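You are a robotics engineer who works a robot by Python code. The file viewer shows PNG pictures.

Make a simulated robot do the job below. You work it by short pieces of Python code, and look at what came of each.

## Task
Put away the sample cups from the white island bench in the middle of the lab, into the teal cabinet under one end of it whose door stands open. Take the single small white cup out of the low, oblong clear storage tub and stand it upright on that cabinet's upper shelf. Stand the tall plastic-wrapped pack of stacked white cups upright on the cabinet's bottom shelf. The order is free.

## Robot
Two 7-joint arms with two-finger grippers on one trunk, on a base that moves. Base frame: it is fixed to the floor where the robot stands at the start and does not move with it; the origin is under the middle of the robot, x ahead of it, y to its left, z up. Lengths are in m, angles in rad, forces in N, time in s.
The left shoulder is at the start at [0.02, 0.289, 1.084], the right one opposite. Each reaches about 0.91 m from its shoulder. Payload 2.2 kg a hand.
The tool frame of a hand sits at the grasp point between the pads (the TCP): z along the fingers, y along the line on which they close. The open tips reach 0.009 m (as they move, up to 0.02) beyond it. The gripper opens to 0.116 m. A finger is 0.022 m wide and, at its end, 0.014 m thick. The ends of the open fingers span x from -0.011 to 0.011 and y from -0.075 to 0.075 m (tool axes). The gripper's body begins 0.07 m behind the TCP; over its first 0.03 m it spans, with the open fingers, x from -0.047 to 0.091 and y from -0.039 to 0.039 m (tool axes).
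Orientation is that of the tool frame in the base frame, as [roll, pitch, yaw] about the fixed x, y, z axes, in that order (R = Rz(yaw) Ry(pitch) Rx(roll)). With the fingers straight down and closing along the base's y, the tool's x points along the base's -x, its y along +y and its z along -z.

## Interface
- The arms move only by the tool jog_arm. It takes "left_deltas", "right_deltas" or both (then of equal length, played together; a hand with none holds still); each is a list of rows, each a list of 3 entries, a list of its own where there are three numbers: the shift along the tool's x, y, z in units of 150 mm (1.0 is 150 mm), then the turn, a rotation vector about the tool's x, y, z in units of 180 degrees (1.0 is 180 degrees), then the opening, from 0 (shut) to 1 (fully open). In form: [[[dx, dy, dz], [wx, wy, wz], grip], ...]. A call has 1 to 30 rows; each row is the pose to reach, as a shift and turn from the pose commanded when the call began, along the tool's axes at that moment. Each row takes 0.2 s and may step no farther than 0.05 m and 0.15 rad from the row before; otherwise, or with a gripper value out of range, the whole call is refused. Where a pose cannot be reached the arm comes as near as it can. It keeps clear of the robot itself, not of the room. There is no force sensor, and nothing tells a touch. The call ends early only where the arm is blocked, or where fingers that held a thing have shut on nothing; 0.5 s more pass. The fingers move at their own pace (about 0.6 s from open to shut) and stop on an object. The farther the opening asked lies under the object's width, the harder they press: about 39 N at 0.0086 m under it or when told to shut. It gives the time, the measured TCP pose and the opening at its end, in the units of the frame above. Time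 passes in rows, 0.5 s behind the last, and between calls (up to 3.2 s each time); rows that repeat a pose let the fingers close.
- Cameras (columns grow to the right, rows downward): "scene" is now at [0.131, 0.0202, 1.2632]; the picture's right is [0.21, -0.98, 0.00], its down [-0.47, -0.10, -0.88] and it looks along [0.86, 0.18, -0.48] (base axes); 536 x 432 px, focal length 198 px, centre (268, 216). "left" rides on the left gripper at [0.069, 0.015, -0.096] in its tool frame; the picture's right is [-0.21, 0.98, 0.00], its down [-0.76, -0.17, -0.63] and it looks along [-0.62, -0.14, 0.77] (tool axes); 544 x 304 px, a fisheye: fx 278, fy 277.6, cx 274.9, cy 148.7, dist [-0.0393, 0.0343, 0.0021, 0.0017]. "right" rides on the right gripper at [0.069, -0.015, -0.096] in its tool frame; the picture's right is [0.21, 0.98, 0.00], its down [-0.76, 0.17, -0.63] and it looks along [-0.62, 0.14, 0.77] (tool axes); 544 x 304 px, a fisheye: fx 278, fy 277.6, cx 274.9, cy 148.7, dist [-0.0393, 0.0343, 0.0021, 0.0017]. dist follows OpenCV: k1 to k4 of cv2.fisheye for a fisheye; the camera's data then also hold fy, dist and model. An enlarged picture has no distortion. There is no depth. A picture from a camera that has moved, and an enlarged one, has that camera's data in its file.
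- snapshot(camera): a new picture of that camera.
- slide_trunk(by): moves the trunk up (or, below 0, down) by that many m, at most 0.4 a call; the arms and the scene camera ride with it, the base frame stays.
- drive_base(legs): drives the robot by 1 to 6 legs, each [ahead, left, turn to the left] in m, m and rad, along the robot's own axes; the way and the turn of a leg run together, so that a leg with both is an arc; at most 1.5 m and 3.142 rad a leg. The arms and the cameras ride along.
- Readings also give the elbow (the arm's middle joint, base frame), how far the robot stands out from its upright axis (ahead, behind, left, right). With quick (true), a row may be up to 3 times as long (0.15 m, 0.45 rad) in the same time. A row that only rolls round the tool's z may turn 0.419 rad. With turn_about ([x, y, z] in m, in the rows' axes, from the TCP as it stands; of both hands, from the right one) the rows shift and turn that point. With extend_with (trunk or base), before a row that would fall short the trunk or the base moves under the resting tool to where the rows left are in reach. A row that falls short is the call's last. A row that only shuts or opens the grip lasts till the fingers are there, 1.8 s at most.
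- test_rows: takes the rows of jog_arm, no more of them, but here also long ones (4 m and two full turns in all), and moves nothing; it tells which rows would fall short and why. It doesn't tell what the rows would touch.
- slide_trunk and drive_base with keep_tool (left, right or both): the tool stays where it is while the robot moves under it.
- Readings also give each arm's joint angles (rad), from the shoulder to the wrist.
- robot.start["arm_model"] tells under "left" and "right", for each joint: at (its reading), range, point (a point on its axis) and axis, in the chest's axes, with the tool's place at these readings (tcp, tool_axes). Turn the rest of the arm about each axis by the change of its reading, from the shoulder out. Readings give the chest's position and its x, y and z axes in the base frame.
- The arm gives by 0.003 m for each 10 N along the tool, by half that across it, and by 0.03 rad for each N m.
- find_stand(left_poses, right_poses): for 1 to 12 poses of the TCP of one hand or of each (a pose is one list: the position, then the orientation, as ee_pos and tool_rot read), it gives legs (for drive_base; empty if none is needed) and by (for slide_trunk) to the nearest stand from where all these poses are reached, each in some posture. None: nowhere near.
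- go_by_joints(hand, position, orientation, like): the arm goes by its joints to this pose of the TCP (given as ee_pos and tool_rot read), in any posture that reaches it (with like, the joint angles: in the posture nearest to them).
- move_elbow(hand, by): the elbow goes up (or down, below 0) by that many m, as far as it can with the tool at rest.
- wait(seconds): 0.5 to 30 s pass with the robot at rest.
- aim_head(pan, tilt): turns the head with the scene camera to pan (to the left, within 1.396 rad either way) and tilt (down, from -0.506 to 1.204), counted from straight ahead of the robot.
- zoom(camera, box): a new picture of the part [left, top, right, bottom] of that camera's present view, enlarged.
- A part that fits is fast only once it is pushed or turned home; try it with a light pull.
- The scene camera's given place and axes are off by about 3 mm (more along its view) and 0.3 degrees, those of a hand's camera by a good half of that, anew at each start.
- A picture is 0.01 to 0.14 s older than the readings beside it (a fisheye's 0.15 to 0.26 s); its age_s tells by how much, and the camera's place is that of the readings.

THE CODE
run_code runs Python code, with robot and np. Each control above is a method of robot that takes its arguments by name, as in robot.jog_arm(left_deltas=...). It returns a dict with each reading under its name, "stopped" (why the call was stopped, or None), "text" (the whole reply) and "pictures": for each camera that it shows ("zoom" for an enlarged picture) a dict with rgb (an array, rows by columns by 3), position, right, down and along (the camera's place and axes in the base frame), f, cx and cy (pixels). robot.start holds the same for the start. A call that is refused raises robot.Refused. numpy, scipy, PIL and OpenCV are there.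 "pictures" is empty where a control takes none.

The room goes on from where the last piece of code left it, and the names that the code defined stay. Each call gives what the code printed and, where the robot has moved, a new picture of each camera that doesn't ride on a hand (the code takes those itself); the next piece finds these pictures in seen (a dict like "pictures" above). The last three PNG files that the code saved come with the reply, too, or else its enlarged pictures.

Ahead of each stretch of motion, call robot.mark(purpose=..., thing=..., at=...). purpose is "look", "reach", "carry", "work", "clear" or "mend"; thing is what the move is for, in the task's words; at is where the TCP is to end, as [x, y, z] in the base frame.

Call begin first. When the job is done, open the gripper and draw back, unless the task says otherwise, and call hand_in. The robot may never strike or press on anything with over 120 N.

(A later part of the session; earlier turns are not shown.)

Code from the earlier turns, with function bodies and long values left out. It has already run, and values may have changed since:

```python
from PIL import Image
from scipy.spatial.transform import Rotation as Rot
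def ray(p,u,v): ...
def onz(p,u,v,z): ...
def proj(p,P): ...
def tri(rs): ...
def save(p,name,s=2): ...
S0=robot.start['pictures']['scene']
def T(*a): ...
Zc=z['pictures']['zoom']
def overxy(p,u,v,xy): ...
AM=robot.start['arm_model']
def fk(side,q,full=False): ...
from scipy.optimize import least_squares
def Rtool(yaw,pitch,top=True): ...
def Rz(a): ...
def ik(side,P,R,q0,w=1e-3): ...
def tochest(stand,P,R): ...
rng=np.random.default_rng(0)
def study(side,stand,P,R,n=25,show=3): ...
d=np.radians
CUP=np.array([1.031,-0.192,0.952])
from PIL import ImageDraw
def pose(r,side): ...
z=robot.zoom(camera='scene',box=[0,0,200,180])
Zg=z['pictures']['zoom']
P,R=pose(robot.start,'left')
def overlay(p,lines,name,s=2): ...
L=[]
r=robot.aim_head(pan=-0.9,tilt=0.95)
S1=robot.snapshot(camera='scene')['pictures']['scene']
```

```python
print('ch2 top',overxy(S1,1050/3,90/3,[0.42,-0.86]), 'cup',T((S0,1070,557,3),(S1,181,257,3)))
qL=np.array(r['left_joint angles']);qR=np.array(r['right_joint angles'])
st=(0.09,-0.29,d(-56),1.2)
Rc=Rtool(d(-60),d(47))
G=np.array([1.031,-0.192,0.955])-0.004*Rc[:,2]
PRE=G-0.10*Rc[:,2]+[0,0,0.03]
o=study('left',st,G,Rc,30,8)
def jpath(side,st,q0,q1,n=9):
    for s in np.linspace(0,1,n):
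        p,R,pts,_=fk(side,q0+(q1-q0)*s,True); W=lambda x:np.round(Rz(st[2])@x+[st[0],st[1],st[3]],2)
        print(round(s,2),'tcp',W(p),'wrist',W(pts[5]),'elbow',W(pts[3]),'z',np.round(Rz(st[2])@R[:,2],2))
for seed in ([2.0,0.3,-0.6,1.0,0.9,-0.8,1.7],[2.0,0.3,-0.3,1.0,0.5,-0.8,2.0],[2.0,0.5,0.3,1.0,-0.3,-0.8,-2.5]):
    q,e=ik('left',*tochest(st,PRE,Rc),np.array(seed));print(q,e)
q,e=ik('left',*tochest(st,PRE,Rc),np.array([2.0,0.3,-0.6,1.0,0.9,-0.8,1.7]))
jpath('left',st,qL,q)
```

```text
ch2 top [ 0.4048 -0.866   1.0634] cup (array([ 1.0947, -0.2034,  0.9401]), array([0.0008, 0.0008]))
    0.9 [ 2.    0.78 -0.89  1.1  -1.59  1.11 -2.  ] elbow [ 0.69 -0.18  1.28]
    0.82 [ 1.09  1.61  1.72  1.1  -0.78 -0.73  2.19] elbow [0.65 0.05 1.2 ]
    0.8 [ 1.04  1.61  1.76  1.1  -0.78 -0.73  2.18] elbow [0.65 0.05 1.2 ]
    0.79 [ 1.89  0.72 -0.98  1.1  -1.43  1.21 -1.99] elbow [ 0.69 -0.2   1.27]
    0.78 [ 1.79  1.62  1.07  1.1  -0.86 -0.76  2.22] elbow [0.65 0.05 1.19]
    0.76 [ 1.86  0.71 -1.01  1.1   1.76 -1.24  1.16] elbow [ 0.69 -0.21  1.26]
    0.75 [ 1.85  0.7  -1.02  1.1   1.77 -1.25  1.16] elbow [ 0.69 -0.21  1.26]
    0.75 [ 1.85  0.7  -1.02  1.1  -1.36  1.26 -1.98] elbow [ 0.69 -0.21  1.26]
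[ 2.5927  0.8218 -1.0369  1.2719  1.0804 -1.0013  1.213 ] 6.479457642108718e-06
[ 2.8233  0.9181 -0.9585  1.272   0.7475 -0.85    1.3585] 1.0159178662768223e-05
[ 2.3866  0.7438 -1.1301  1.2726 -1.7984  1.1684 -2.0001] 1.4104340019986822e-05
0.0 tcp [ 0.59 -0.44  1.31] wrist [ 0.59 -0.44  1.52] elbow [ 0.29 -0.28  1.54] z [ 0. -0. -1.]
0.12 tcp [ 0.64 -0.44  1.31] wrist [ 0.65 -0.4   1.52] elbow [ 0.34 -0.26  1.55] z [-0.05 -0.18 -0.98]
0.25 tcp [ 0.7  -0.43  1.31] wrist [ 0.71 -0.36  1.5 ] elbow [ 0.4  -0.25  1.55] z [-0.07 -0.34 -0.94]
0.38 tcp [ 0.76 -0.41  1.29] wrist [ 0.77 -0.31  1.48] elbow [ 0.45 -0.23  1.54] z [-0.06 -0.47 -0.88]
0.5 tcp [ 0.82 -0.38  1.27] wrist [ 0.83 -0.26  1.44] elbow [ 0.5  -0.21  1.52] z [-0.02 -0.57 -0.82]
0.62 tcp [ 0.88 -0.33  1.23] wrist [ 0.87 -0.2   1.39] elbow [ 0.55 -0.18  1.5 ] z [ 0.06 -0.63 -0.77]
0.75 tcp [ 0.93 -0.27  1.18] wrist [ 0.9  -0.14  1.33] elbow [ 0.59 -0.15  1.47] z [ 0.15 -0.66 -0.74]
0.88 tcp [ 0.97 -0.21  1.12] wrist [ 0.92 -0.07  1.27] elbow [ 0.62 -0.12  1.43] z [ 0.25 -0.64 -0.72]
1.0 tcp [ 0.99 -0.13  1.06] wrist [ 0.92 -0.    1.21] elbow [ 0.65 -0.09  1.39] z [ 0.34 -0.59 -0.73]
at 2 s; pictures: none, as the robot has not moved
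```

```python
def leg(a,b):
    th=b[2]-a[2]; dl=(Rz(a[2]).T@np.array([b[0]-a[0],b[1]-a[1],0]))[:2]
    if abs(th)<1e-6: return [float(dl[0]),float(dl[1]),0.0]
    V=np.array([[np.sin(th),-(1-np.cos(th))],[1-np.cos(th),np.sin(th)]])/th
    v=np.linalg.solve(V,dl); return [float(v[0]),float(v[1]),float(th)]
def stand(r): return tuple(r['robot x, y, heading'])+(r['chest position'][2],)
a=r['robot x, y, heading']; w1=(-0.01,-0.25,d(-56)); w2=(0.085,-0.29,d(-56))
legs=[leg(a,w1),leg(w1,w2)];print(legs)
robot.mark(purpose='reach',thing='small white cup',at=G.tolist())
r=robot.drive_base(legs=legs[:1]);print(r['text'])
```

```text
[[0.11598730940292043, -0.23565676429285193, -0.9773843811168246], [0.08628482873192261, 0.056390853253899094, 0.0]]
t: 4.9
left_ee_pos: [0.4917, -0.4133, 1.1921]
left_tool_rot: [-3.14, 0.0, 2.145]
left_grip_width: 0.1145
left_joint angles: [2.965, -0.368, -0.496, 1.733, 0.412, -1.436, -0.524]
left_elbow: [0.1931, -0.2489, 1.4216]
right_ee_pos: [0.194, -0.5966, 1.2288]
right_tool_rot: [-3.14, -0.002, 2.143]
right_grip_width: 0.1147
right_joint angles: [2.889, -0.108, 0.674, 1.363, -0.075, -1.515, 0.681]
right_elbow: [-0.1269, -0.4879, 1.4261]
trunk travel left (down, up): [-0.227, 0.263]
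robot x, y, heading: [-0.0098, -0.2488, -1.0]
stands out: [0.462, 0.303, 0.406, 0.351]
chest position: [-0.0038, -0.2504, 1.0823]
chest axes: [[0.5413, -0.8408, -0.0028], [0.8408, 0.5413, -0.0011], [0.0025, -0.0018, 1.0]]
head pan, tilt: [-0.899, 0.948]
at 5 s; pictures: scene
```

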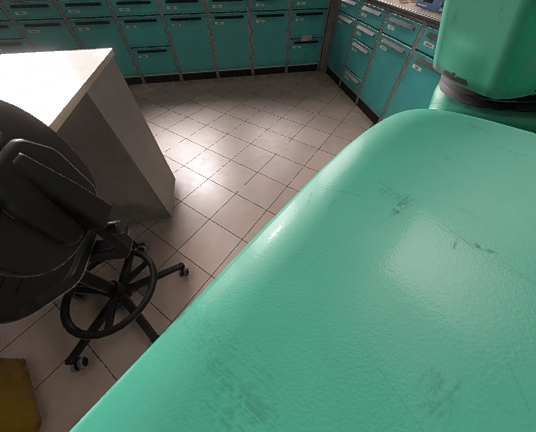

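```python
S2=seen['scene']
print('back cabinets',onz(S2,325,72,0),onz(S2,378,122,0))
def brief(r):
    print({k:r[k] for k in r if k not in('text','pictures','chest axes')})
r=robot.slide_trunk(by=0.12)
a=r['robot x, y, heading']
r=robot.drive_base(legs=[leg(a,(0.08,-0.29,a[2]))]);print(r['stopped'],r['t'])
r=robot.aim_head(pan=1.0,tilt=0.45);brief(r)
S3=robot.snapshot(camera='scene')['pictures']['scene'];save(S3,'s.png',2)
def zoomat(P,half,cam='scene',p=None):
    p=p or robot.snapshot(camera=cam)['pictures'][cam]
    u,v=proj(p,P); h,w=p['rgb'].shape[:2]; hv=half*h/w
    u=np.clip(u,half,w-half);v=np.clip(v,hv,h-hv)
    return robot.zoom(camera=cam,box=[int(u-half),int(v-hv),int(u+half),int(v+hv)])['pictures']['zoom']
Zc2=zoomat([1.03,-0.19,0.94],44,p=S3);save(Zc2,'z1.png')
Zp2=zoomat([0.9,0.63,1.02],50,p=S3);save(Zp2,'z2.png')
```

```text
back cabinets [-2.0676 -3.586   0.    ] [-1.934  -2.0524  0.    ]
None 8.6
{'stopped': None, 't': 10.6, 'left_ee_pos': [0.5804, -0.4562, 1.3121], 'left_tool_rot': [-3.14, 0.0, 2.143], 'left_grip_width': 0.1145, 'left_joint angles': [2.965, -0.37, -0.496, 1.735, 0.412, -1.435, -0.525], 'left_elbow': [0.2831, -0.2882, 1.5385], 'right_ee_pos': [0.2832, -0.6363, 1.348], 'right_tool_rot': [-3.14, -0.002, 2.141], 'right_grip_width': 0.1147, 'right_joint angles': [2.89, -0.108, 0.674, 1.367, -0.075, -1.511, 0.681], 'right_elbow': [-0.036, -0.5279, 1.5478], 'trunk travel left (down, up)': [-0.347, 0.143], 'robot x, y, heading': [0.0801, -0.2861, -0.999], 'stands out': [0.462, 0.305, 0.405, 0.351], 'chest position': [0.0842, -0.2926, 1.2028], 'head pan, tilt': [0.555, 0.567], 'cut short': 'leg 1'}
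at 11 s; pictures: scene, s.png, z1.png, z2.png
```

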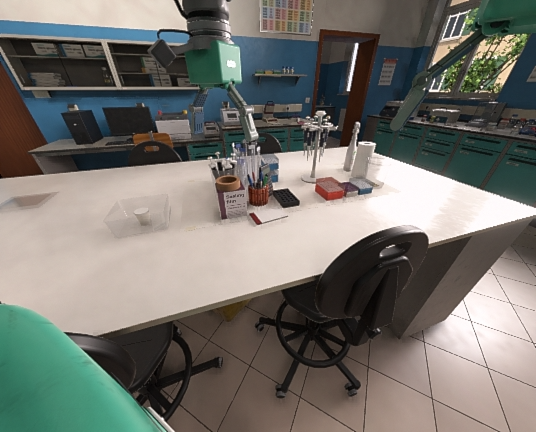

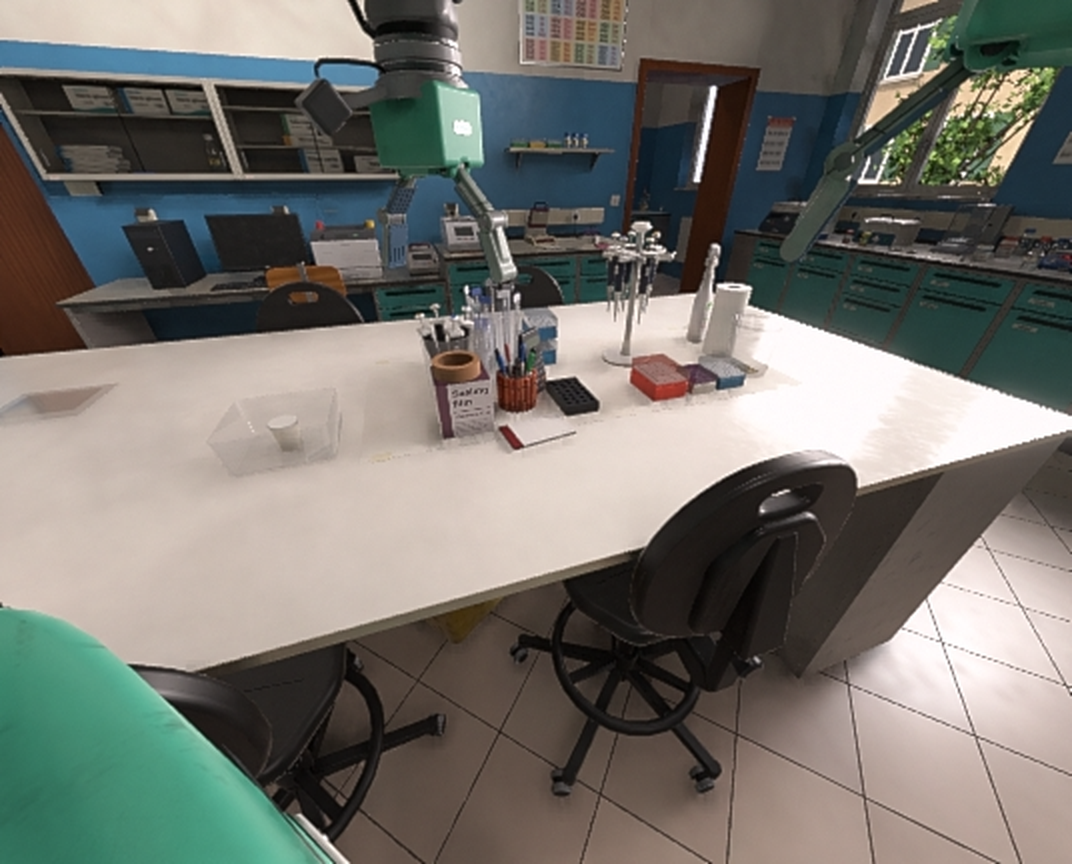

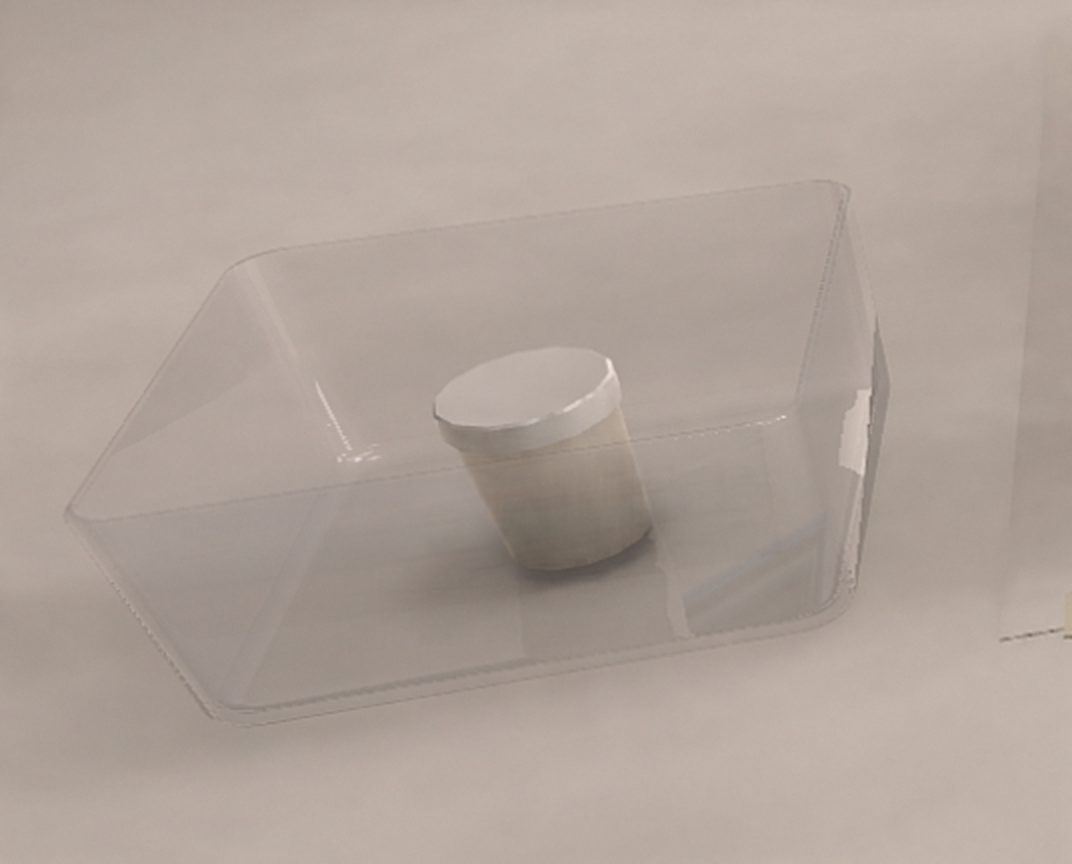

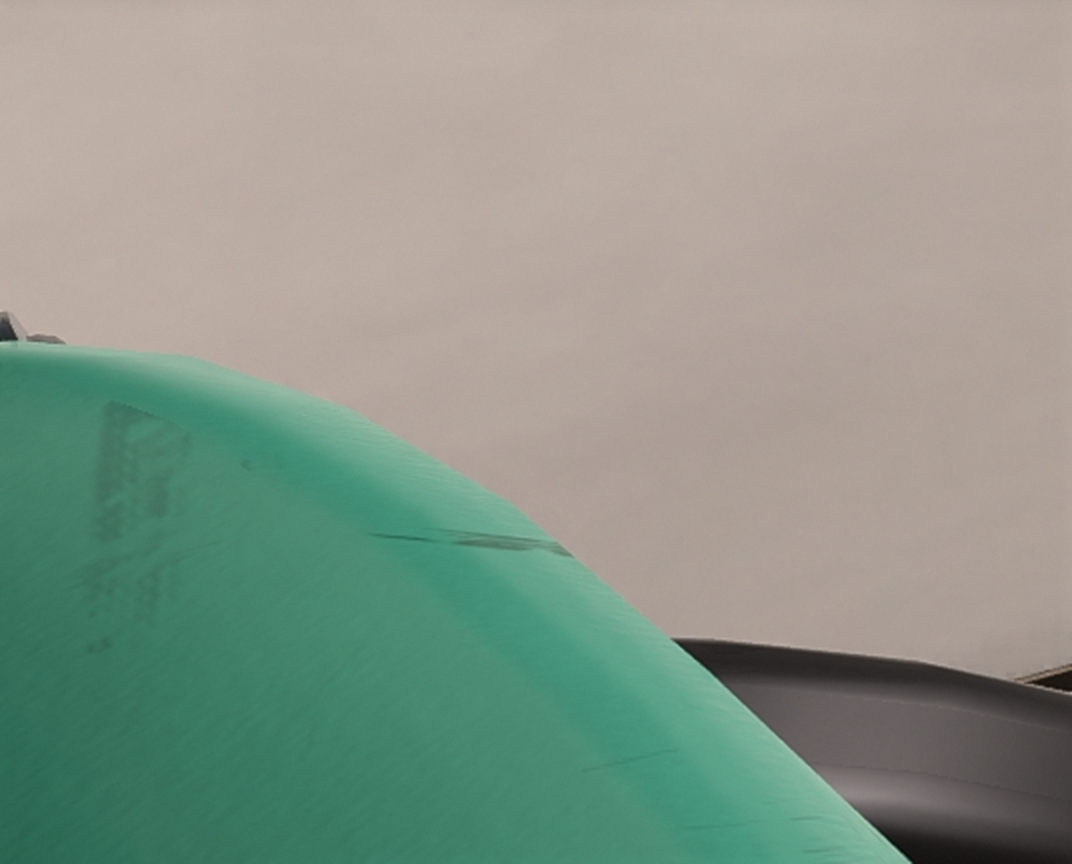

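```python
print(r['text'][-400:])
print('lid',T((Zc,494,364,2),(Zc2,523,389,2)))
print('rim fl',T((Zc,135,343,2),(Zc2,72,514,2)))
print('rim bl',T((Zc,168,181,2),(Zc2,240,260,2)))
print('rim br',T((Zc,845,241,2),(Zc2,840,182,2)))
print('lid on z',onz(Zc2,523/2,389/2,0.963),'bottom',onz(Zc2,584/2,541/2,0.903))
print(np.linalg.norm(onz(Zc2,433/2,410/2,0.96)-onz(Zc2,614/2,366/2,0.96)))
```

```text
, -0.108, 0.674, 1.367, -0.075, -1.511, 0.681]
right_elbow: [-0.036, -0.5279, 1.5478]
trunk travel left (down, up): [-0.347, 0.143]
robot x, y, heading: [0.0801, -0.2861, -0.999]
stands out: [0.462, 0.305, 0.405, 0.351]
chest position: [0.0842, -0.2926, 1.2028]
chest axes: [[0.5402, -0.8415, -0.0029], [0.8416, 0.5402, -0.0008], [0.0022, -0.002, 1.0]]
head pan, tilt: [0.555, 0.567]
cut short: leg 1
lid (array([ 1.0316, -0.1919,  0.9613]), array([0.0013, 0.0013]))
rim fl (array([ 0.9688, -0.0842,  0.9811]), array([0.0015, 0.0015]))
rim bl (array([ 1.1318, -0.1061,  0.9814]), array([0.0011, 0.0011]))
rim br (array([ 1.1015, -0.2981,  0.984 ]), array([0.0009, 0.0009]))
lid on z [ 1.0256 -0.1935  0.963 ] bottom [ 1.0231 -0.1938  0.903 ]
0.053456858456172374
at 11 s; pictures: none, as the robot has not moved
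```

```python
st=stand(r);qL=np.array(r['left_joint angles'])
CUP=np.array([1.029,-0.193,0.955])
Rc=Rtool(d(-60),d(47))
G=CUP-0.004*Rc[:,2]
PRE=G-0.10*Rc[:,2]+[0,0,0.025]
q,e=ik('left',*tochest(st,PRE,Rc),np.array([2.5,0.75,-0.95,1.27,0.95,-0.95,1.3]));print(q,e)
print(ik('left',*tochest(st,G,Rc),q))
jpath('left',st,qL,q,5)
eul=lambda R:Rot.from_matrix(R).as_euler('xyz').tolist()
robot.mark(purpose='reach',thing='small white cup',at=G.tolist())
r=robot.go_by_joints(hand='left',position=PRE.tolist(),orientation=eul(Rc),like=q.tolist());brief(r)
L1=robot.snapshot(camera='left')['pictures']['left']
circ=lambda c,rad:[np.array(c)+rad*np.array([np.cos(t),np.sin(t),0]) for t in np.linspace(0,2*np.pi,33)]
RIM=[[0.9688,-0.0842,0.982],[1.1318,-0.1061,0.982],[1.1015,-0.2981,0.982],[0.942,-0.277,0.982],[0.9688,-0.0842,0.982]]
dense=lambda L:[np.array(a)+(np.array(b)-np.array(a))*t for a,b in zip(L[:-1],L[1:]) for t in np.linspace(0,1,12)]
overlay(L1,[(circ([1.029,-0.193,0.962],0.0265),'red'),(dense(RIM),'blue')],'l.png')
Z=zoomat([1.0,-0.15,1.0],90);save(Z,'z1.png')
```

```text
[ 2.6324  0.8695 -1.0322  1.2455  1.0258 -0.9709  1.2351] 1.044969361397648e-06
(array([ 2.2593,  0.9872, -0.6603,  1.0633,  1.0759, -0.857 ,  1.2409]), np.float64(5.111516720262779e-06))
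0.0 tcp [ 0.57 -0.45  1.32] wrist [ 0.57 -0.45  1.52] elbow [ 0.28 -0.28  1.54] z [ 0. -0. -1.]
0.25 tcp [ 0.69 -0.44  1.31] wrist [ 0.7  -0.37  1.51] elbow [ 0.39 -0.25  1.55] z [-0.07 -0.34 -0.94]
0.5 tcp [ 0.82 -0.38  1.27] wrist [ 0.82 -0.26  1.44] elbow [ 0.5  -0.2   1.52] z [-0.01 -0.57 -0.82]
0.75 tcp [ 0.93 -0.28  1.18] wrist [ 0.9  -0.14  1.34] elbow [ 0.59 -0.15  1.47] z [ 0.16 -0.66 -0.73]
1.0 tcp [ 0.99 -0.13  1.06] wrist [ 0.92 -0.    1.21] elbow [ 0.64 -0.08  1.38] z [ 0.34 -0.59 -0.73]
{'stopped': None, 't': 14.4, 'left_ee_pos': [0.9932, -0.1317, 1.057], 'left_tool_rot': [3.138, -0.75, -1.048], 'left_grip_width': 0.1145, 'left_joint angles': [2.625, 0.836, -1.07, 1.283, 1.082, -0.997, 1.196], 'left_elbow': [0.6475, -0.1001, 1.39], 'right_ee_pos': [0.2833, -0.6362, 1.3481], 'right_tool_rot': [-3.14, -0.002, 2.141], 'right_grip_width': 0.1147, 'right_joint angles': [2.894, -0.098, 0.668, 1.379, -0.077, -1.506, 0.675], 'right_elbow': [-0.0436, -0.5288, 1.5482], 'trunk travel left (down, up)': [-0.347, 0.143], 'robot x, y, heading': [0.08, -0.2861, -0.999], 'stands out': [0.455, 0.306, 0.928, 0.346], 'chest position': [0.0882, -0.289, 1.2042], 'head pan, tilt': [0.555, 0.567]}
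at 14 s; pictures: scene, l.png, z1.png
```

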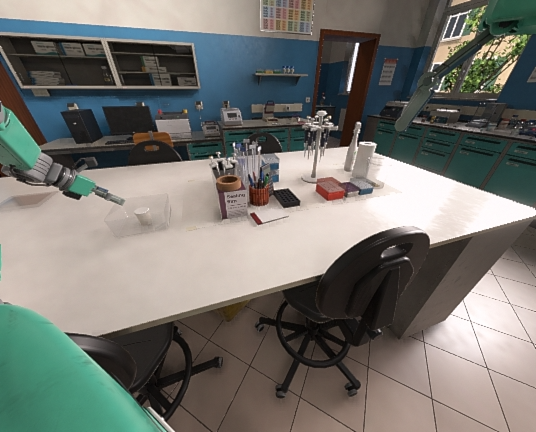

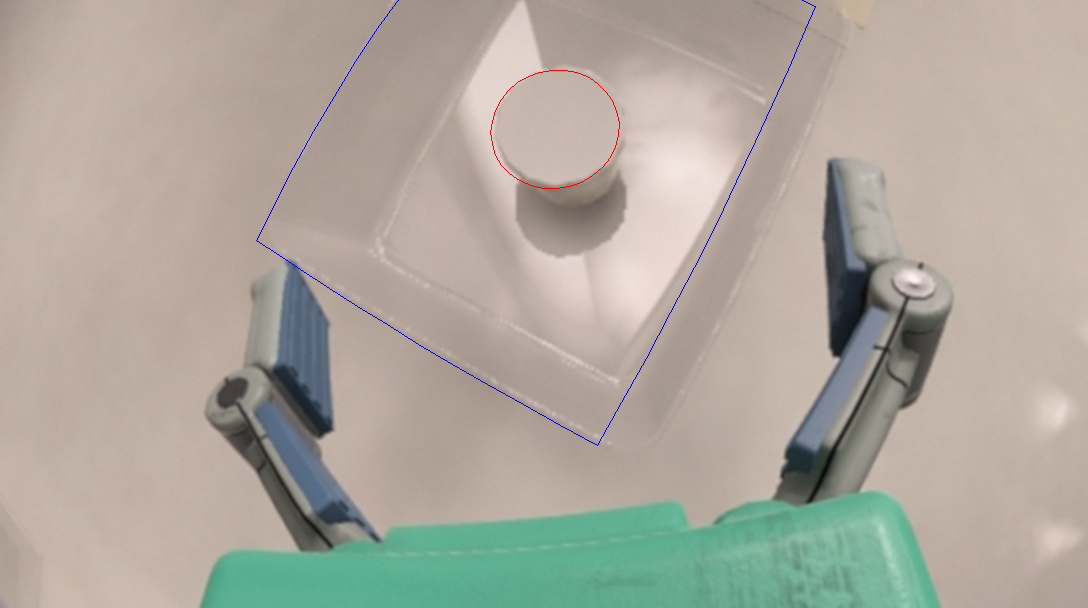

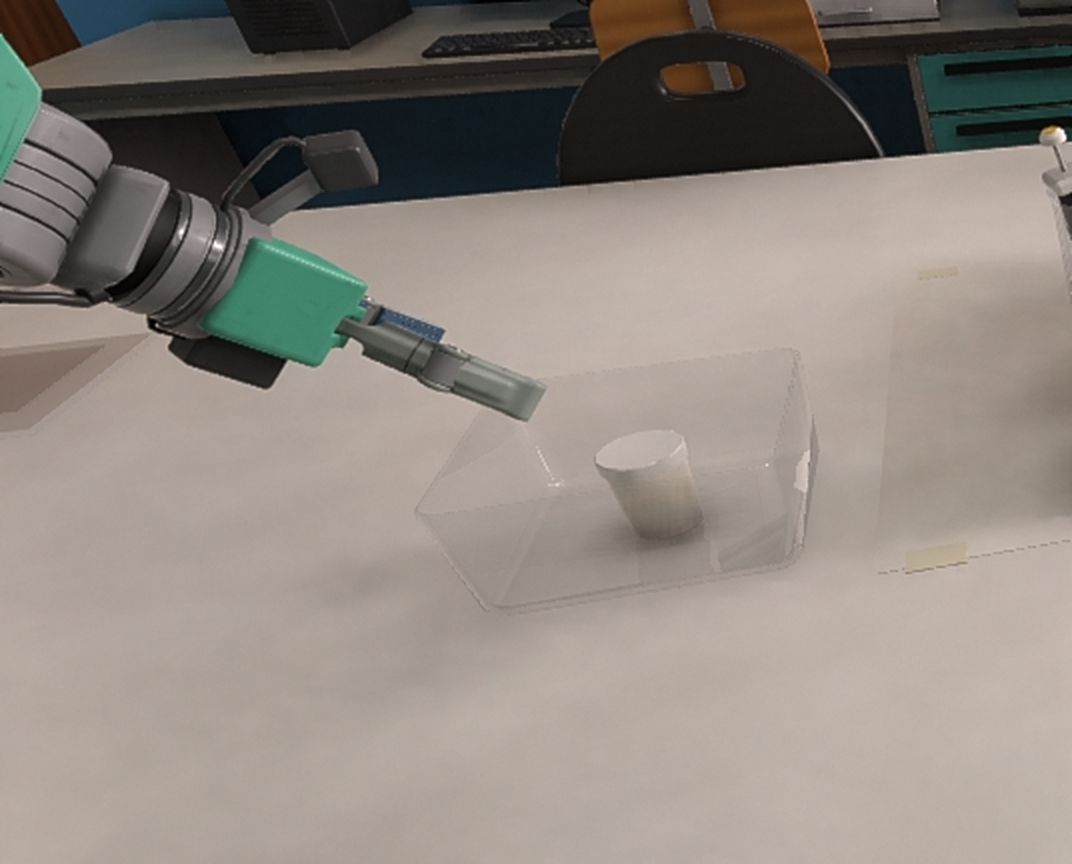

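```python
from scipy.spatial.transform import Slerp
print('cup',onz(L1,558/2,126/2,0.962),'rim',onz(L1,650/2,447/2,0.982),onz(L1,848/2,45/2,0.982),onz(L1,270/2,240/2,0.982))
def rows_from(P0,R0,poses):
    return [[(R0.T@(np.array(P)-P0)/0.15).tolist(),(Rot.from_matrix(R0.T@R).as_rotvec()/np.pi).tolist(),float(np.clip(g,0,1))] for P,R,g in poses]
def bez(C,t):
    C=[np.array(c,float) for c in C]
    while len(C)>1: C=[a+(b-a)*t for a,b in zip(C[:-1],C[1:])]
    return C[0]
def ease(t): return 0.35*t+0.65*(3*t*t-2*t**3)
def curve(C,R0,R1,g0,g1,n,rspan=(0,1),gspan=(0,0.5)):
    S=Slerp([0,1],Rot.from_matrix([R0,R1])); out=[]
    for i in range(1,n+1):
        t=ease(i/n); f=lambda sp:float(np.clip((t-sp[0])/(sp[1]-sp[0]),0,1))
        out.append((bez(C,t),S(f(rspan)).as_matrix(),g0+(g1-g0)*f(gspan)))
    return out
c=onz(L1,558/2,126/2,0.962)
G=np.array([c[0],c[1],0.956]);Rc=Rtool(d(-60),d(45.5))
P0,R0_=pose(r,'left')
poses=curve([P0,G-0.04*Rc[:,2]+[0,0,0.015],G],R0_,Rc,0.75,0.72,7,rspan=(0,0.6))
rows=rows_from(P0,R0_,poses)
print(robot.test_rows(left_deltas=rows)['text'])
r=robot.jog_arm(left_deltas=rows);brief(r)
L2=robot.snapshot(camera='left')['pictures']['left']
overlay(L2,[(circ(c,0.0265),'red'),([r['left_ee_pos']],'green')],'l.png')
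Z=zoomat([1.02,-0.17,0.97],60);save(Z,'z1.png')
```

```text
cup [ 1.0276 -0.1939  0.962 ] rim [ 0.9513 -0.0903  0.982 ] [ 0.925  -0.2645  0.982 ] [ 1.1246 -0.1087  0.982 ]
every row is in reach
{'stopped': None, 't': 16.3, 'left_ee_pos': [1.0283, -0.1955, 0.9549], 'left_tool_rot': [-3.14, -0.774, -1.049], 'left_grip_width': 0.0831, 'left_joint angles': [2.323, 0.993, -0.675, 1.119, 1.091, -0.827, 1.185], 'left_elbow': [0.6788, -0.1054, 1.3107], 'right_ee_pos': [0.2836, -0.6361, 1.3481], 'right_tool_rot': [-3.14, -0.002, 2.141], 'right_grip_width': 0.1147, 'right_joint angles': [2.894, -0.096, 0.67, 1.381, -0.077, -1.506, 0.675], 'right_elbow': [-0.043, -0.5293, 1.547], "left joints allow a turn about the tool's z of": [4.887, -1.745], 'trunk travel left (down, up)': [-0.347, 0.143], 'robot x, y, heading': [0.08, -0.2861, -0.999], 'stands out': [0.455, 0.306, 0.911, 0.346], 'chest position': [0.0887, -0.2892, 1.2042], 'head pan, tilt': [0.555, 0.567]}
at 16 s; pictures: scene, l.png, z1.png
```

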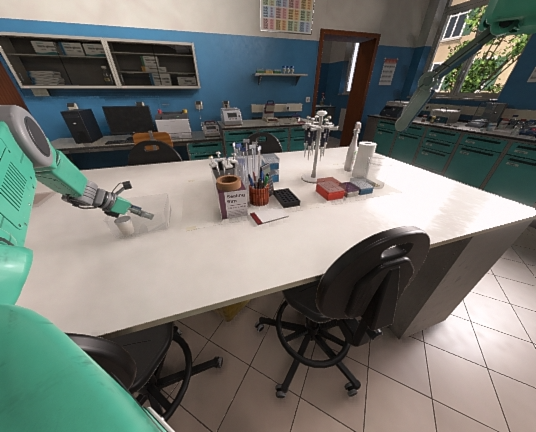

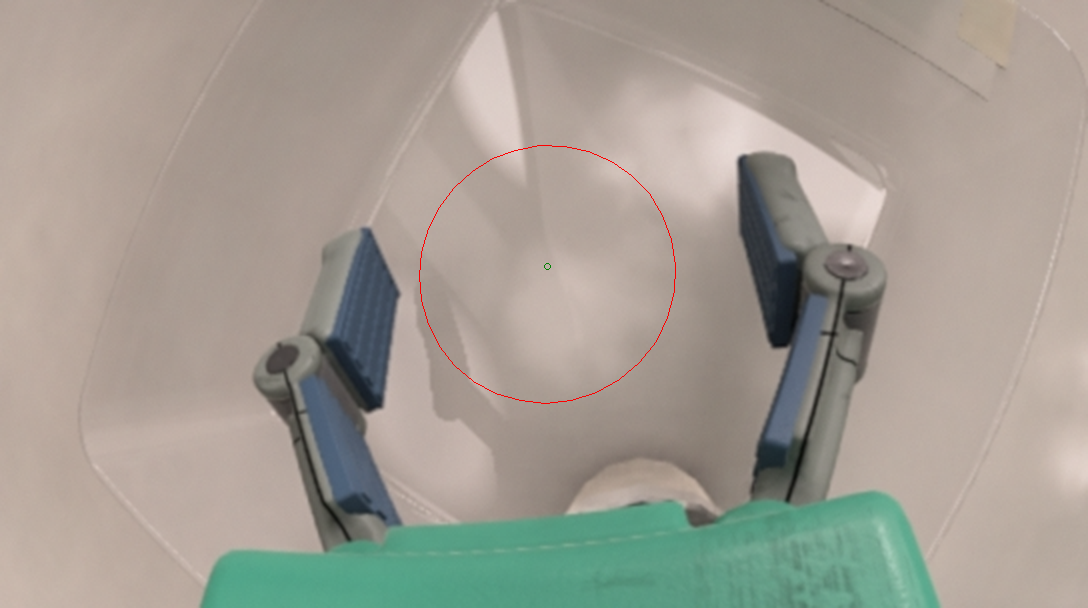

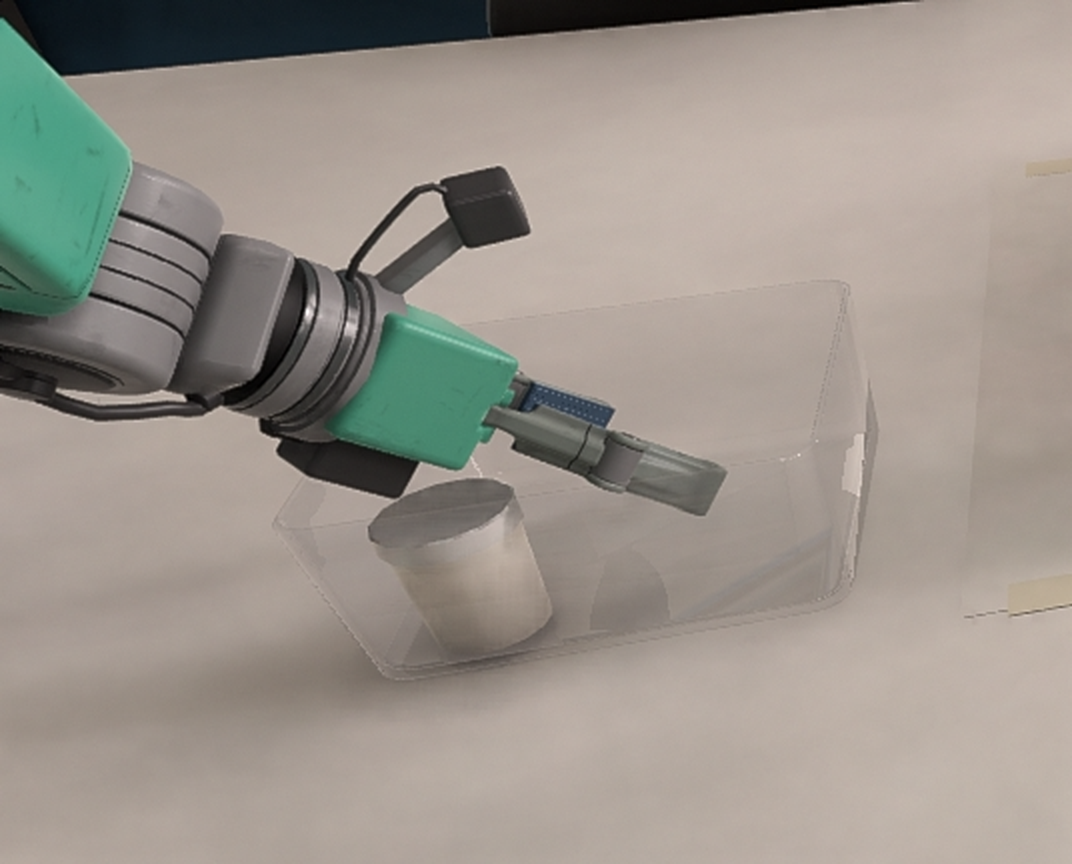

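```python
print('lid',onz(Z,441/2,514/2,0.962),'bottom',onz(Z,497/2,625/2,0.903))
Z3=zoomat([0.98,-0.14,0.94],44);
cc=onz(Z,441/2,514/2,0.962)
RIM=[[0.949,-0.088,0.982],[1.127,-0.107,0.982],[1.1015,-0.2981,0.982],[0.922,-0.277,0.982],[0.949,-0.088,0.982]]
overlay(Z3,[(circ(cc,0.0265),'red'),(circ([cc[0],cc[1],0.903],0.022),'red'),(dense(RIM),'blue')],'z1.png')
L3=robot.snapshot(camera='left')['pictures']['left']
overlay(L3,[(circ(cc,0.0265),'red'),(circ([cc[0],cc[1],0.903],0.022),'red'),(dense(RIM),'blue')],'l.png')
overlay(L1,[(circ(cc,0.0265),'red'),(dense(RIM),'blue')],'l1.png')
```

```text
lid [ 0.9831 -0.1326  0.962 ] bottom [ 0.9829 -0.1337  0.903 ]
at 16 s; pictures: z1.png, l.png, l1.png
```

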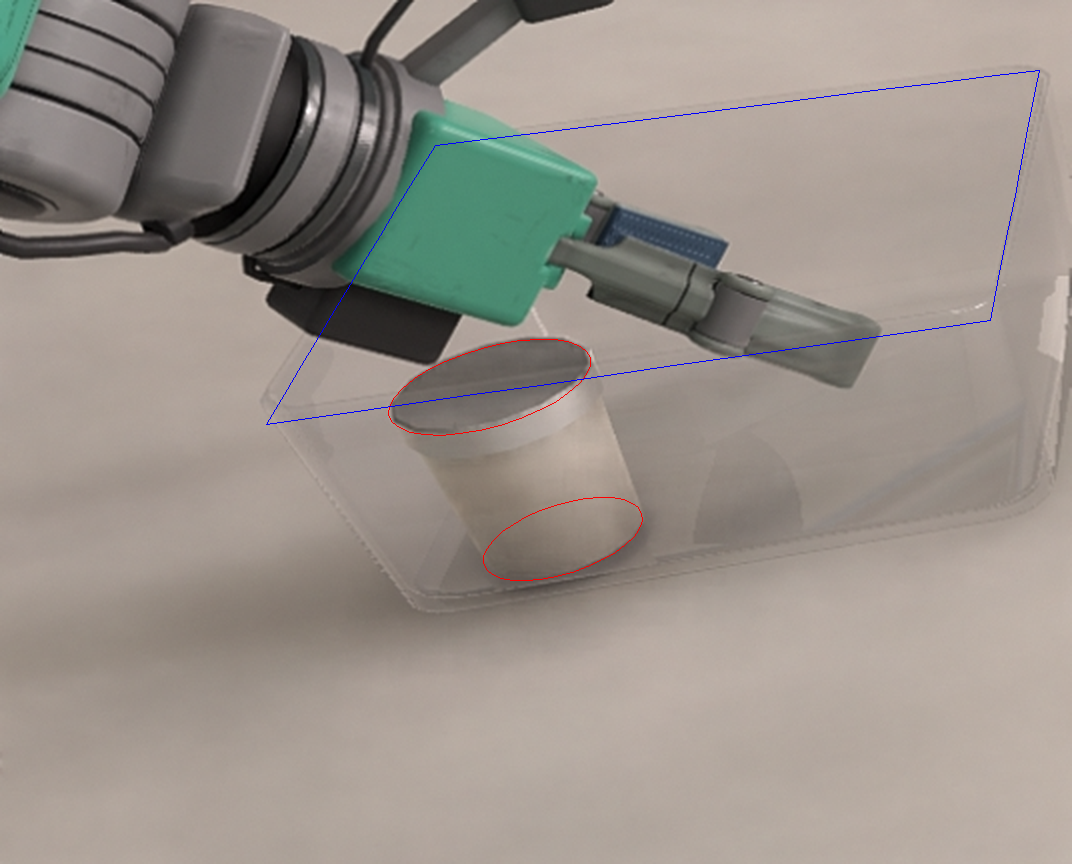

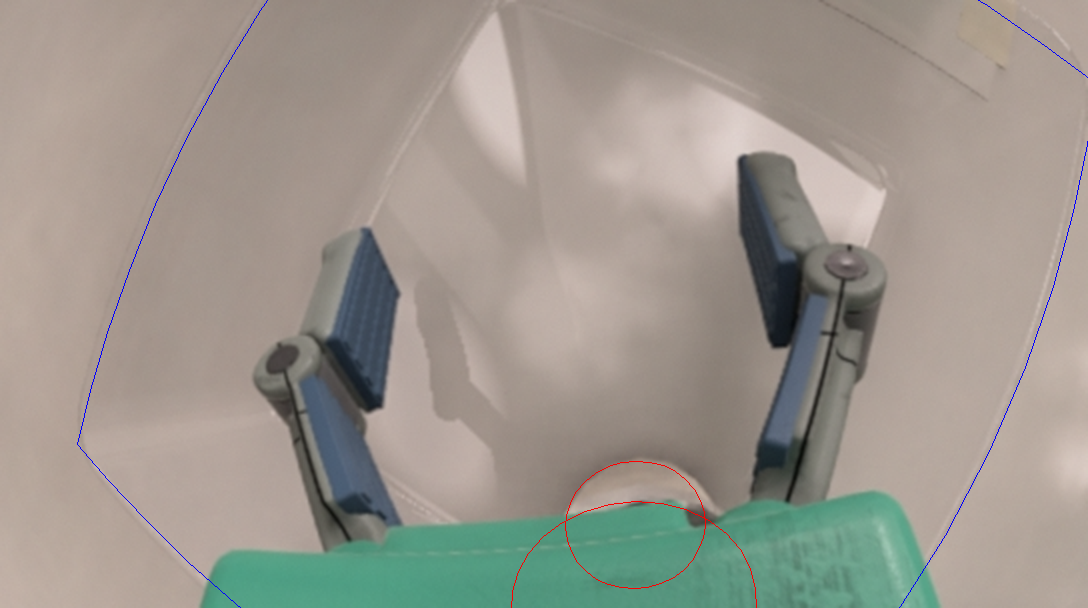

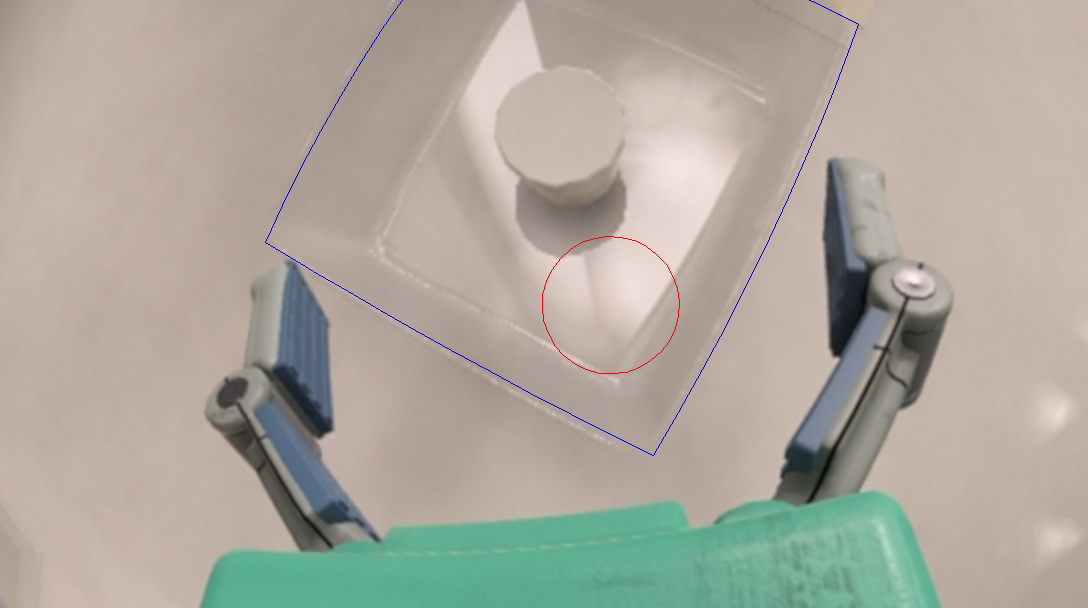

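```python
cc=np.array([0.9835,-0.1333,0.962])
yaw=d(-52.8);dv=np.array([np.cos(yaw),np.sin(yaw),0])
Rv=Rtool(yaw,d(90))
A=cc+0.040*dv+[0,0,0.003]
P0,R0_=pose(r,'left')
poses=curve([P0,P0+[0,0,0.012]-0.005*dv,A],R0_,Rv,0.72,0.064/0.116,9,gspan=(0.3,0.9))
rows=rows_from(P0,R0_,poses)
t=robot.test_rows(left_deltas=rows)['text'];print(t)
if 'every row is in reach' in t:
    robot.mark(purpose='mend',thing='small white cup',at=(cc+0.005*dv+[0,0,0.002]).tolist())
    r=robot.jog_arm(left_deltas=rows);brief(r)
    L4=robot.snapshot(camera='left')['pictures']['left']
    overlay(L4,[(circ(cc,0.0265),'red'),([r['left_ee_pos']],'green'),(dense(RIM),'blue')],'l.png',3)
    Z=zoomat([0.99,-0.15,0.96],50);save(Z,'z1.png')
```

```text
every row is in reach
{'stopped': None, 't': 18.7, 'left_ee_pos': [1.008, -0.1636, 0.9648], 'left_tool_rot': [-3.14, -0.001, -0.917], 'left_grip_width': 0.0619, 'left_joint angles': [1.916, 0.693, -0.949, 0.826, 0.757, -1.201, 1.953], 'left_elbow': [0.6855, -0.2305, 1.2762], 'right_ee_pos': [0.2835, -0.6361, 1.3482], 'right_tool_rot': [-3.14, -0.002, 2.141], 'right_grip_width': 0.1147, 'right_joint angles': [2.896, -0.098, 0.67, 1.381, -0.077, -1.506, 0.677], 'right_elbow': [-0.043, -0.5293, 1.547], "left joints allow a turn about the tool's z of": [5.411, -1.047], 'trunk travel left (down, up)': [-0.347, 0.143], 'robot x, y, heading': [0.08, -0.2861, -0.999], 'stands out': [0.492, 0.306, 0.9, 0.346], 'chest position': [0.0895, -0.2908, 1.2042], 'head pan, tilt': [0.555, 0.567]}
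at 19 s; pictures: scene, l.png, z1.png
```

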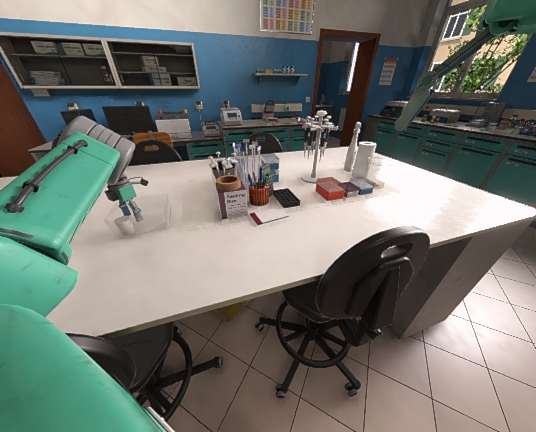

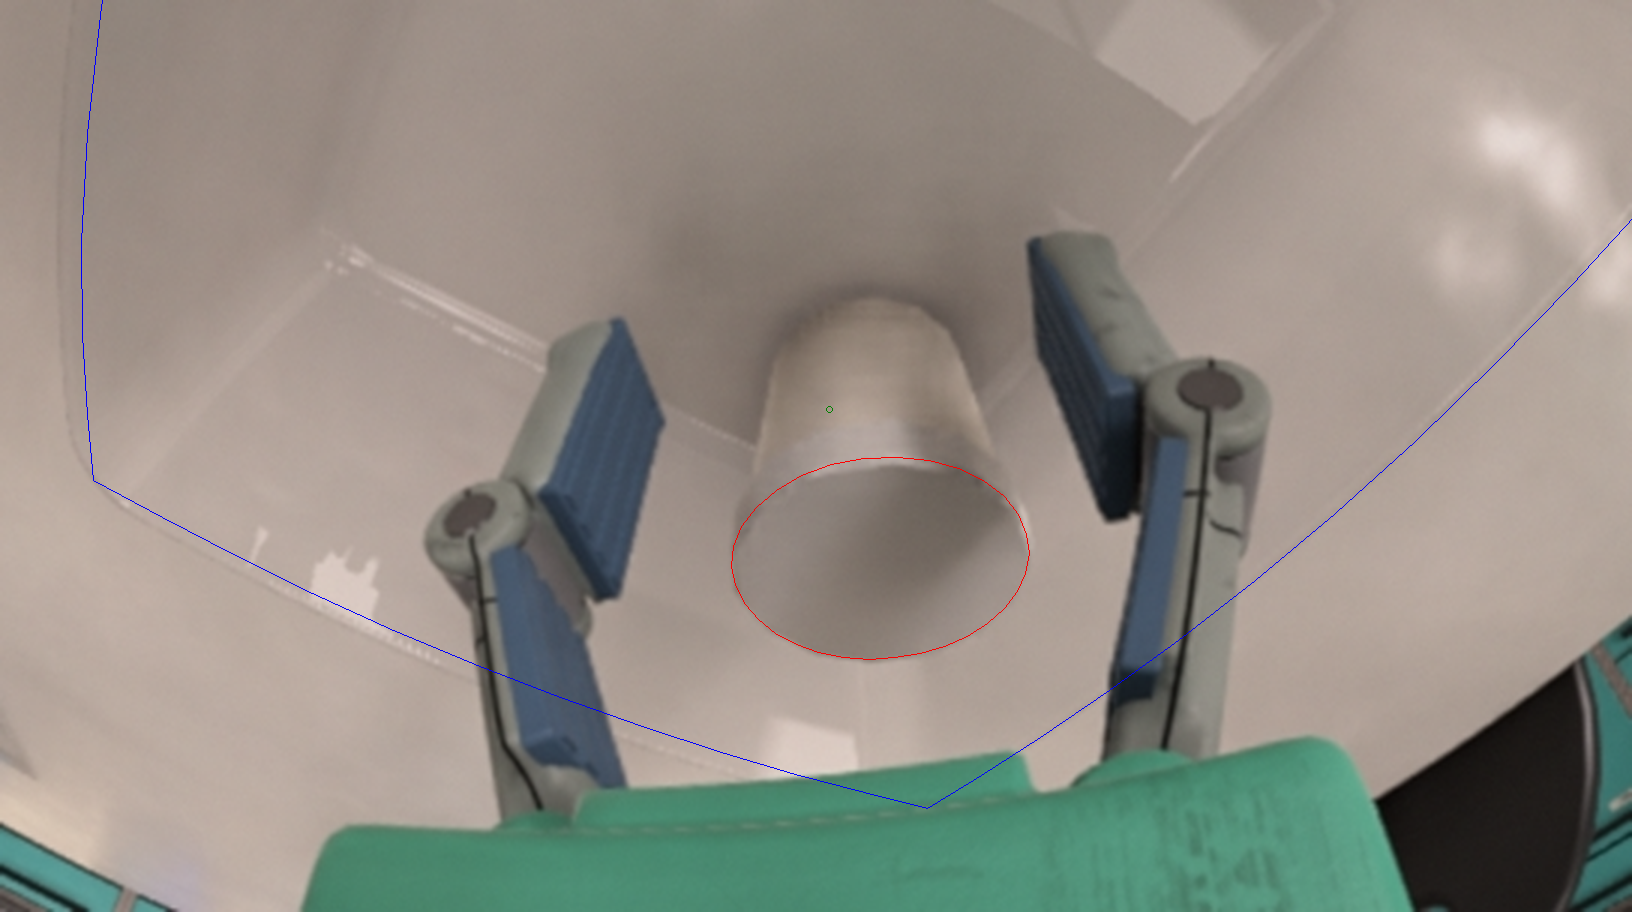

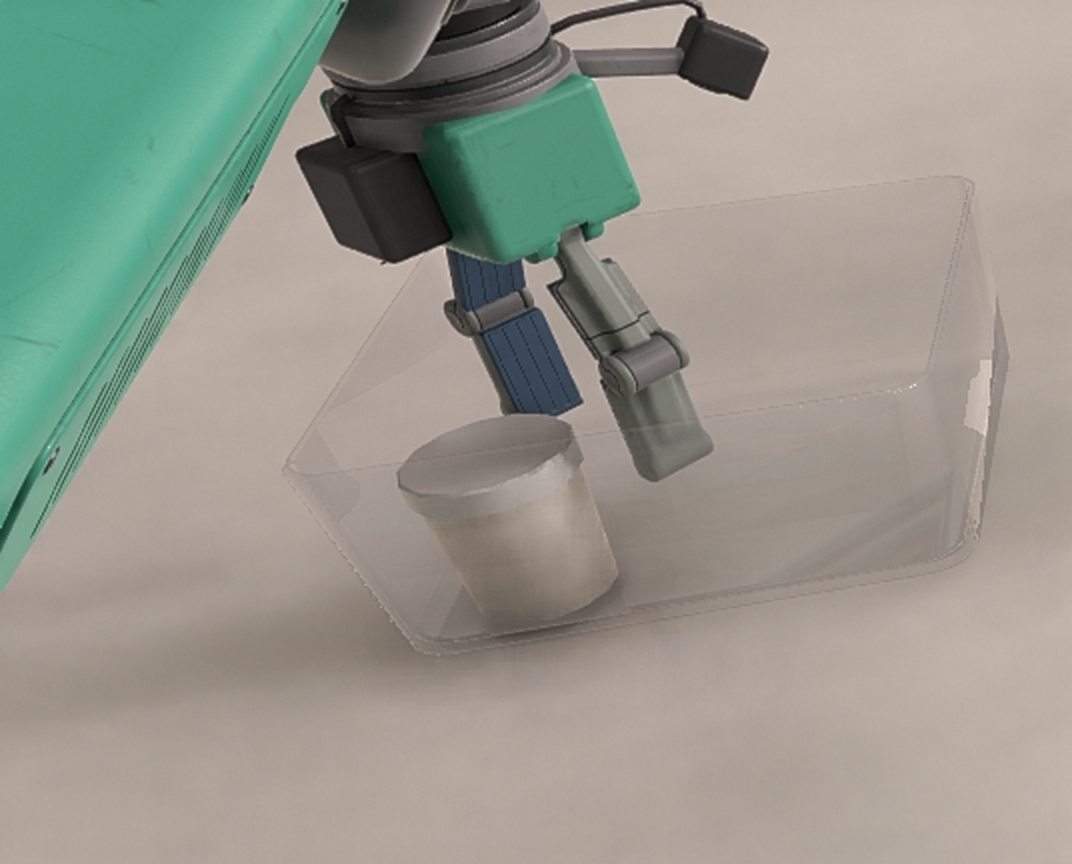

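```python
cc=np.array([0.9832,-0.1330,0.962])
G1=cc+0.0045*dv+[0,0,0.001]
P0,R0_=pose(r,'left')
g=0.064/0.116
poses=curve([P0,G1],R0_,Rv,g,g,4)+[(G1,Rv,0.047/0.116)]
rows=rows_from(P0,R0_,poses)
robot.mark(purpose='reach',thing='small white cup',at=G1.tolist())
r=robot.jog_arm(left_deltas=rows);brief(r)
L5=robot.snapshot(camera='left')['pictures']['left']
overlay(L5,[(circ(cc,0.0265),'red'),([r['left_ee_pos']],'green'),(dense(RIM),'blue')],'l.png',2)
Z=zoomat([0.99,-0.15,0.96],50);save(Z,'z1.png')
```

```text
{'stopped': None, 't': 20.7, 'left_ee_pos': [0.985, -0.1361, 0.9634], 'left_tool_rot': [-3.141, -0.001, -0.926], 'left_grip_width': 0.0488, 'left_joint angles': [2.004, 0.674, -0.983, 1.004, 0.747, -1.119, 1.845], 'left_elbow': [0.6778, -0.2282, 1.2987], 'right_ee_pos': [0.2836, -0.6361, 1.3481], 'right_tool_rot': [-3.14, -0.002, 2.141], 'right_grip_width': 0.1147, 'right_joint angles': [2.896, -0.098, 0.67, 1.381, -0.077, -1.506, 0.677], 'right_elbow': [-0.0452, -0.5275, 1.5453], "left joints allow a turn about the tool's z of": [5.585, -1.222], 'trunk travel left (down, up)': [-0.347, 0.143], 'robot x, y, heading': [0.08, -0.2861, -0.999], 'stands out': [0.456, 0.306, 0.892, 0.346], 'chest position': [0.0894, -0.2907, 1.2042], 'head pan, tilt': [0.555, 0.567]}
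at 21 s; pictures: scene, l.png, z1.png
```

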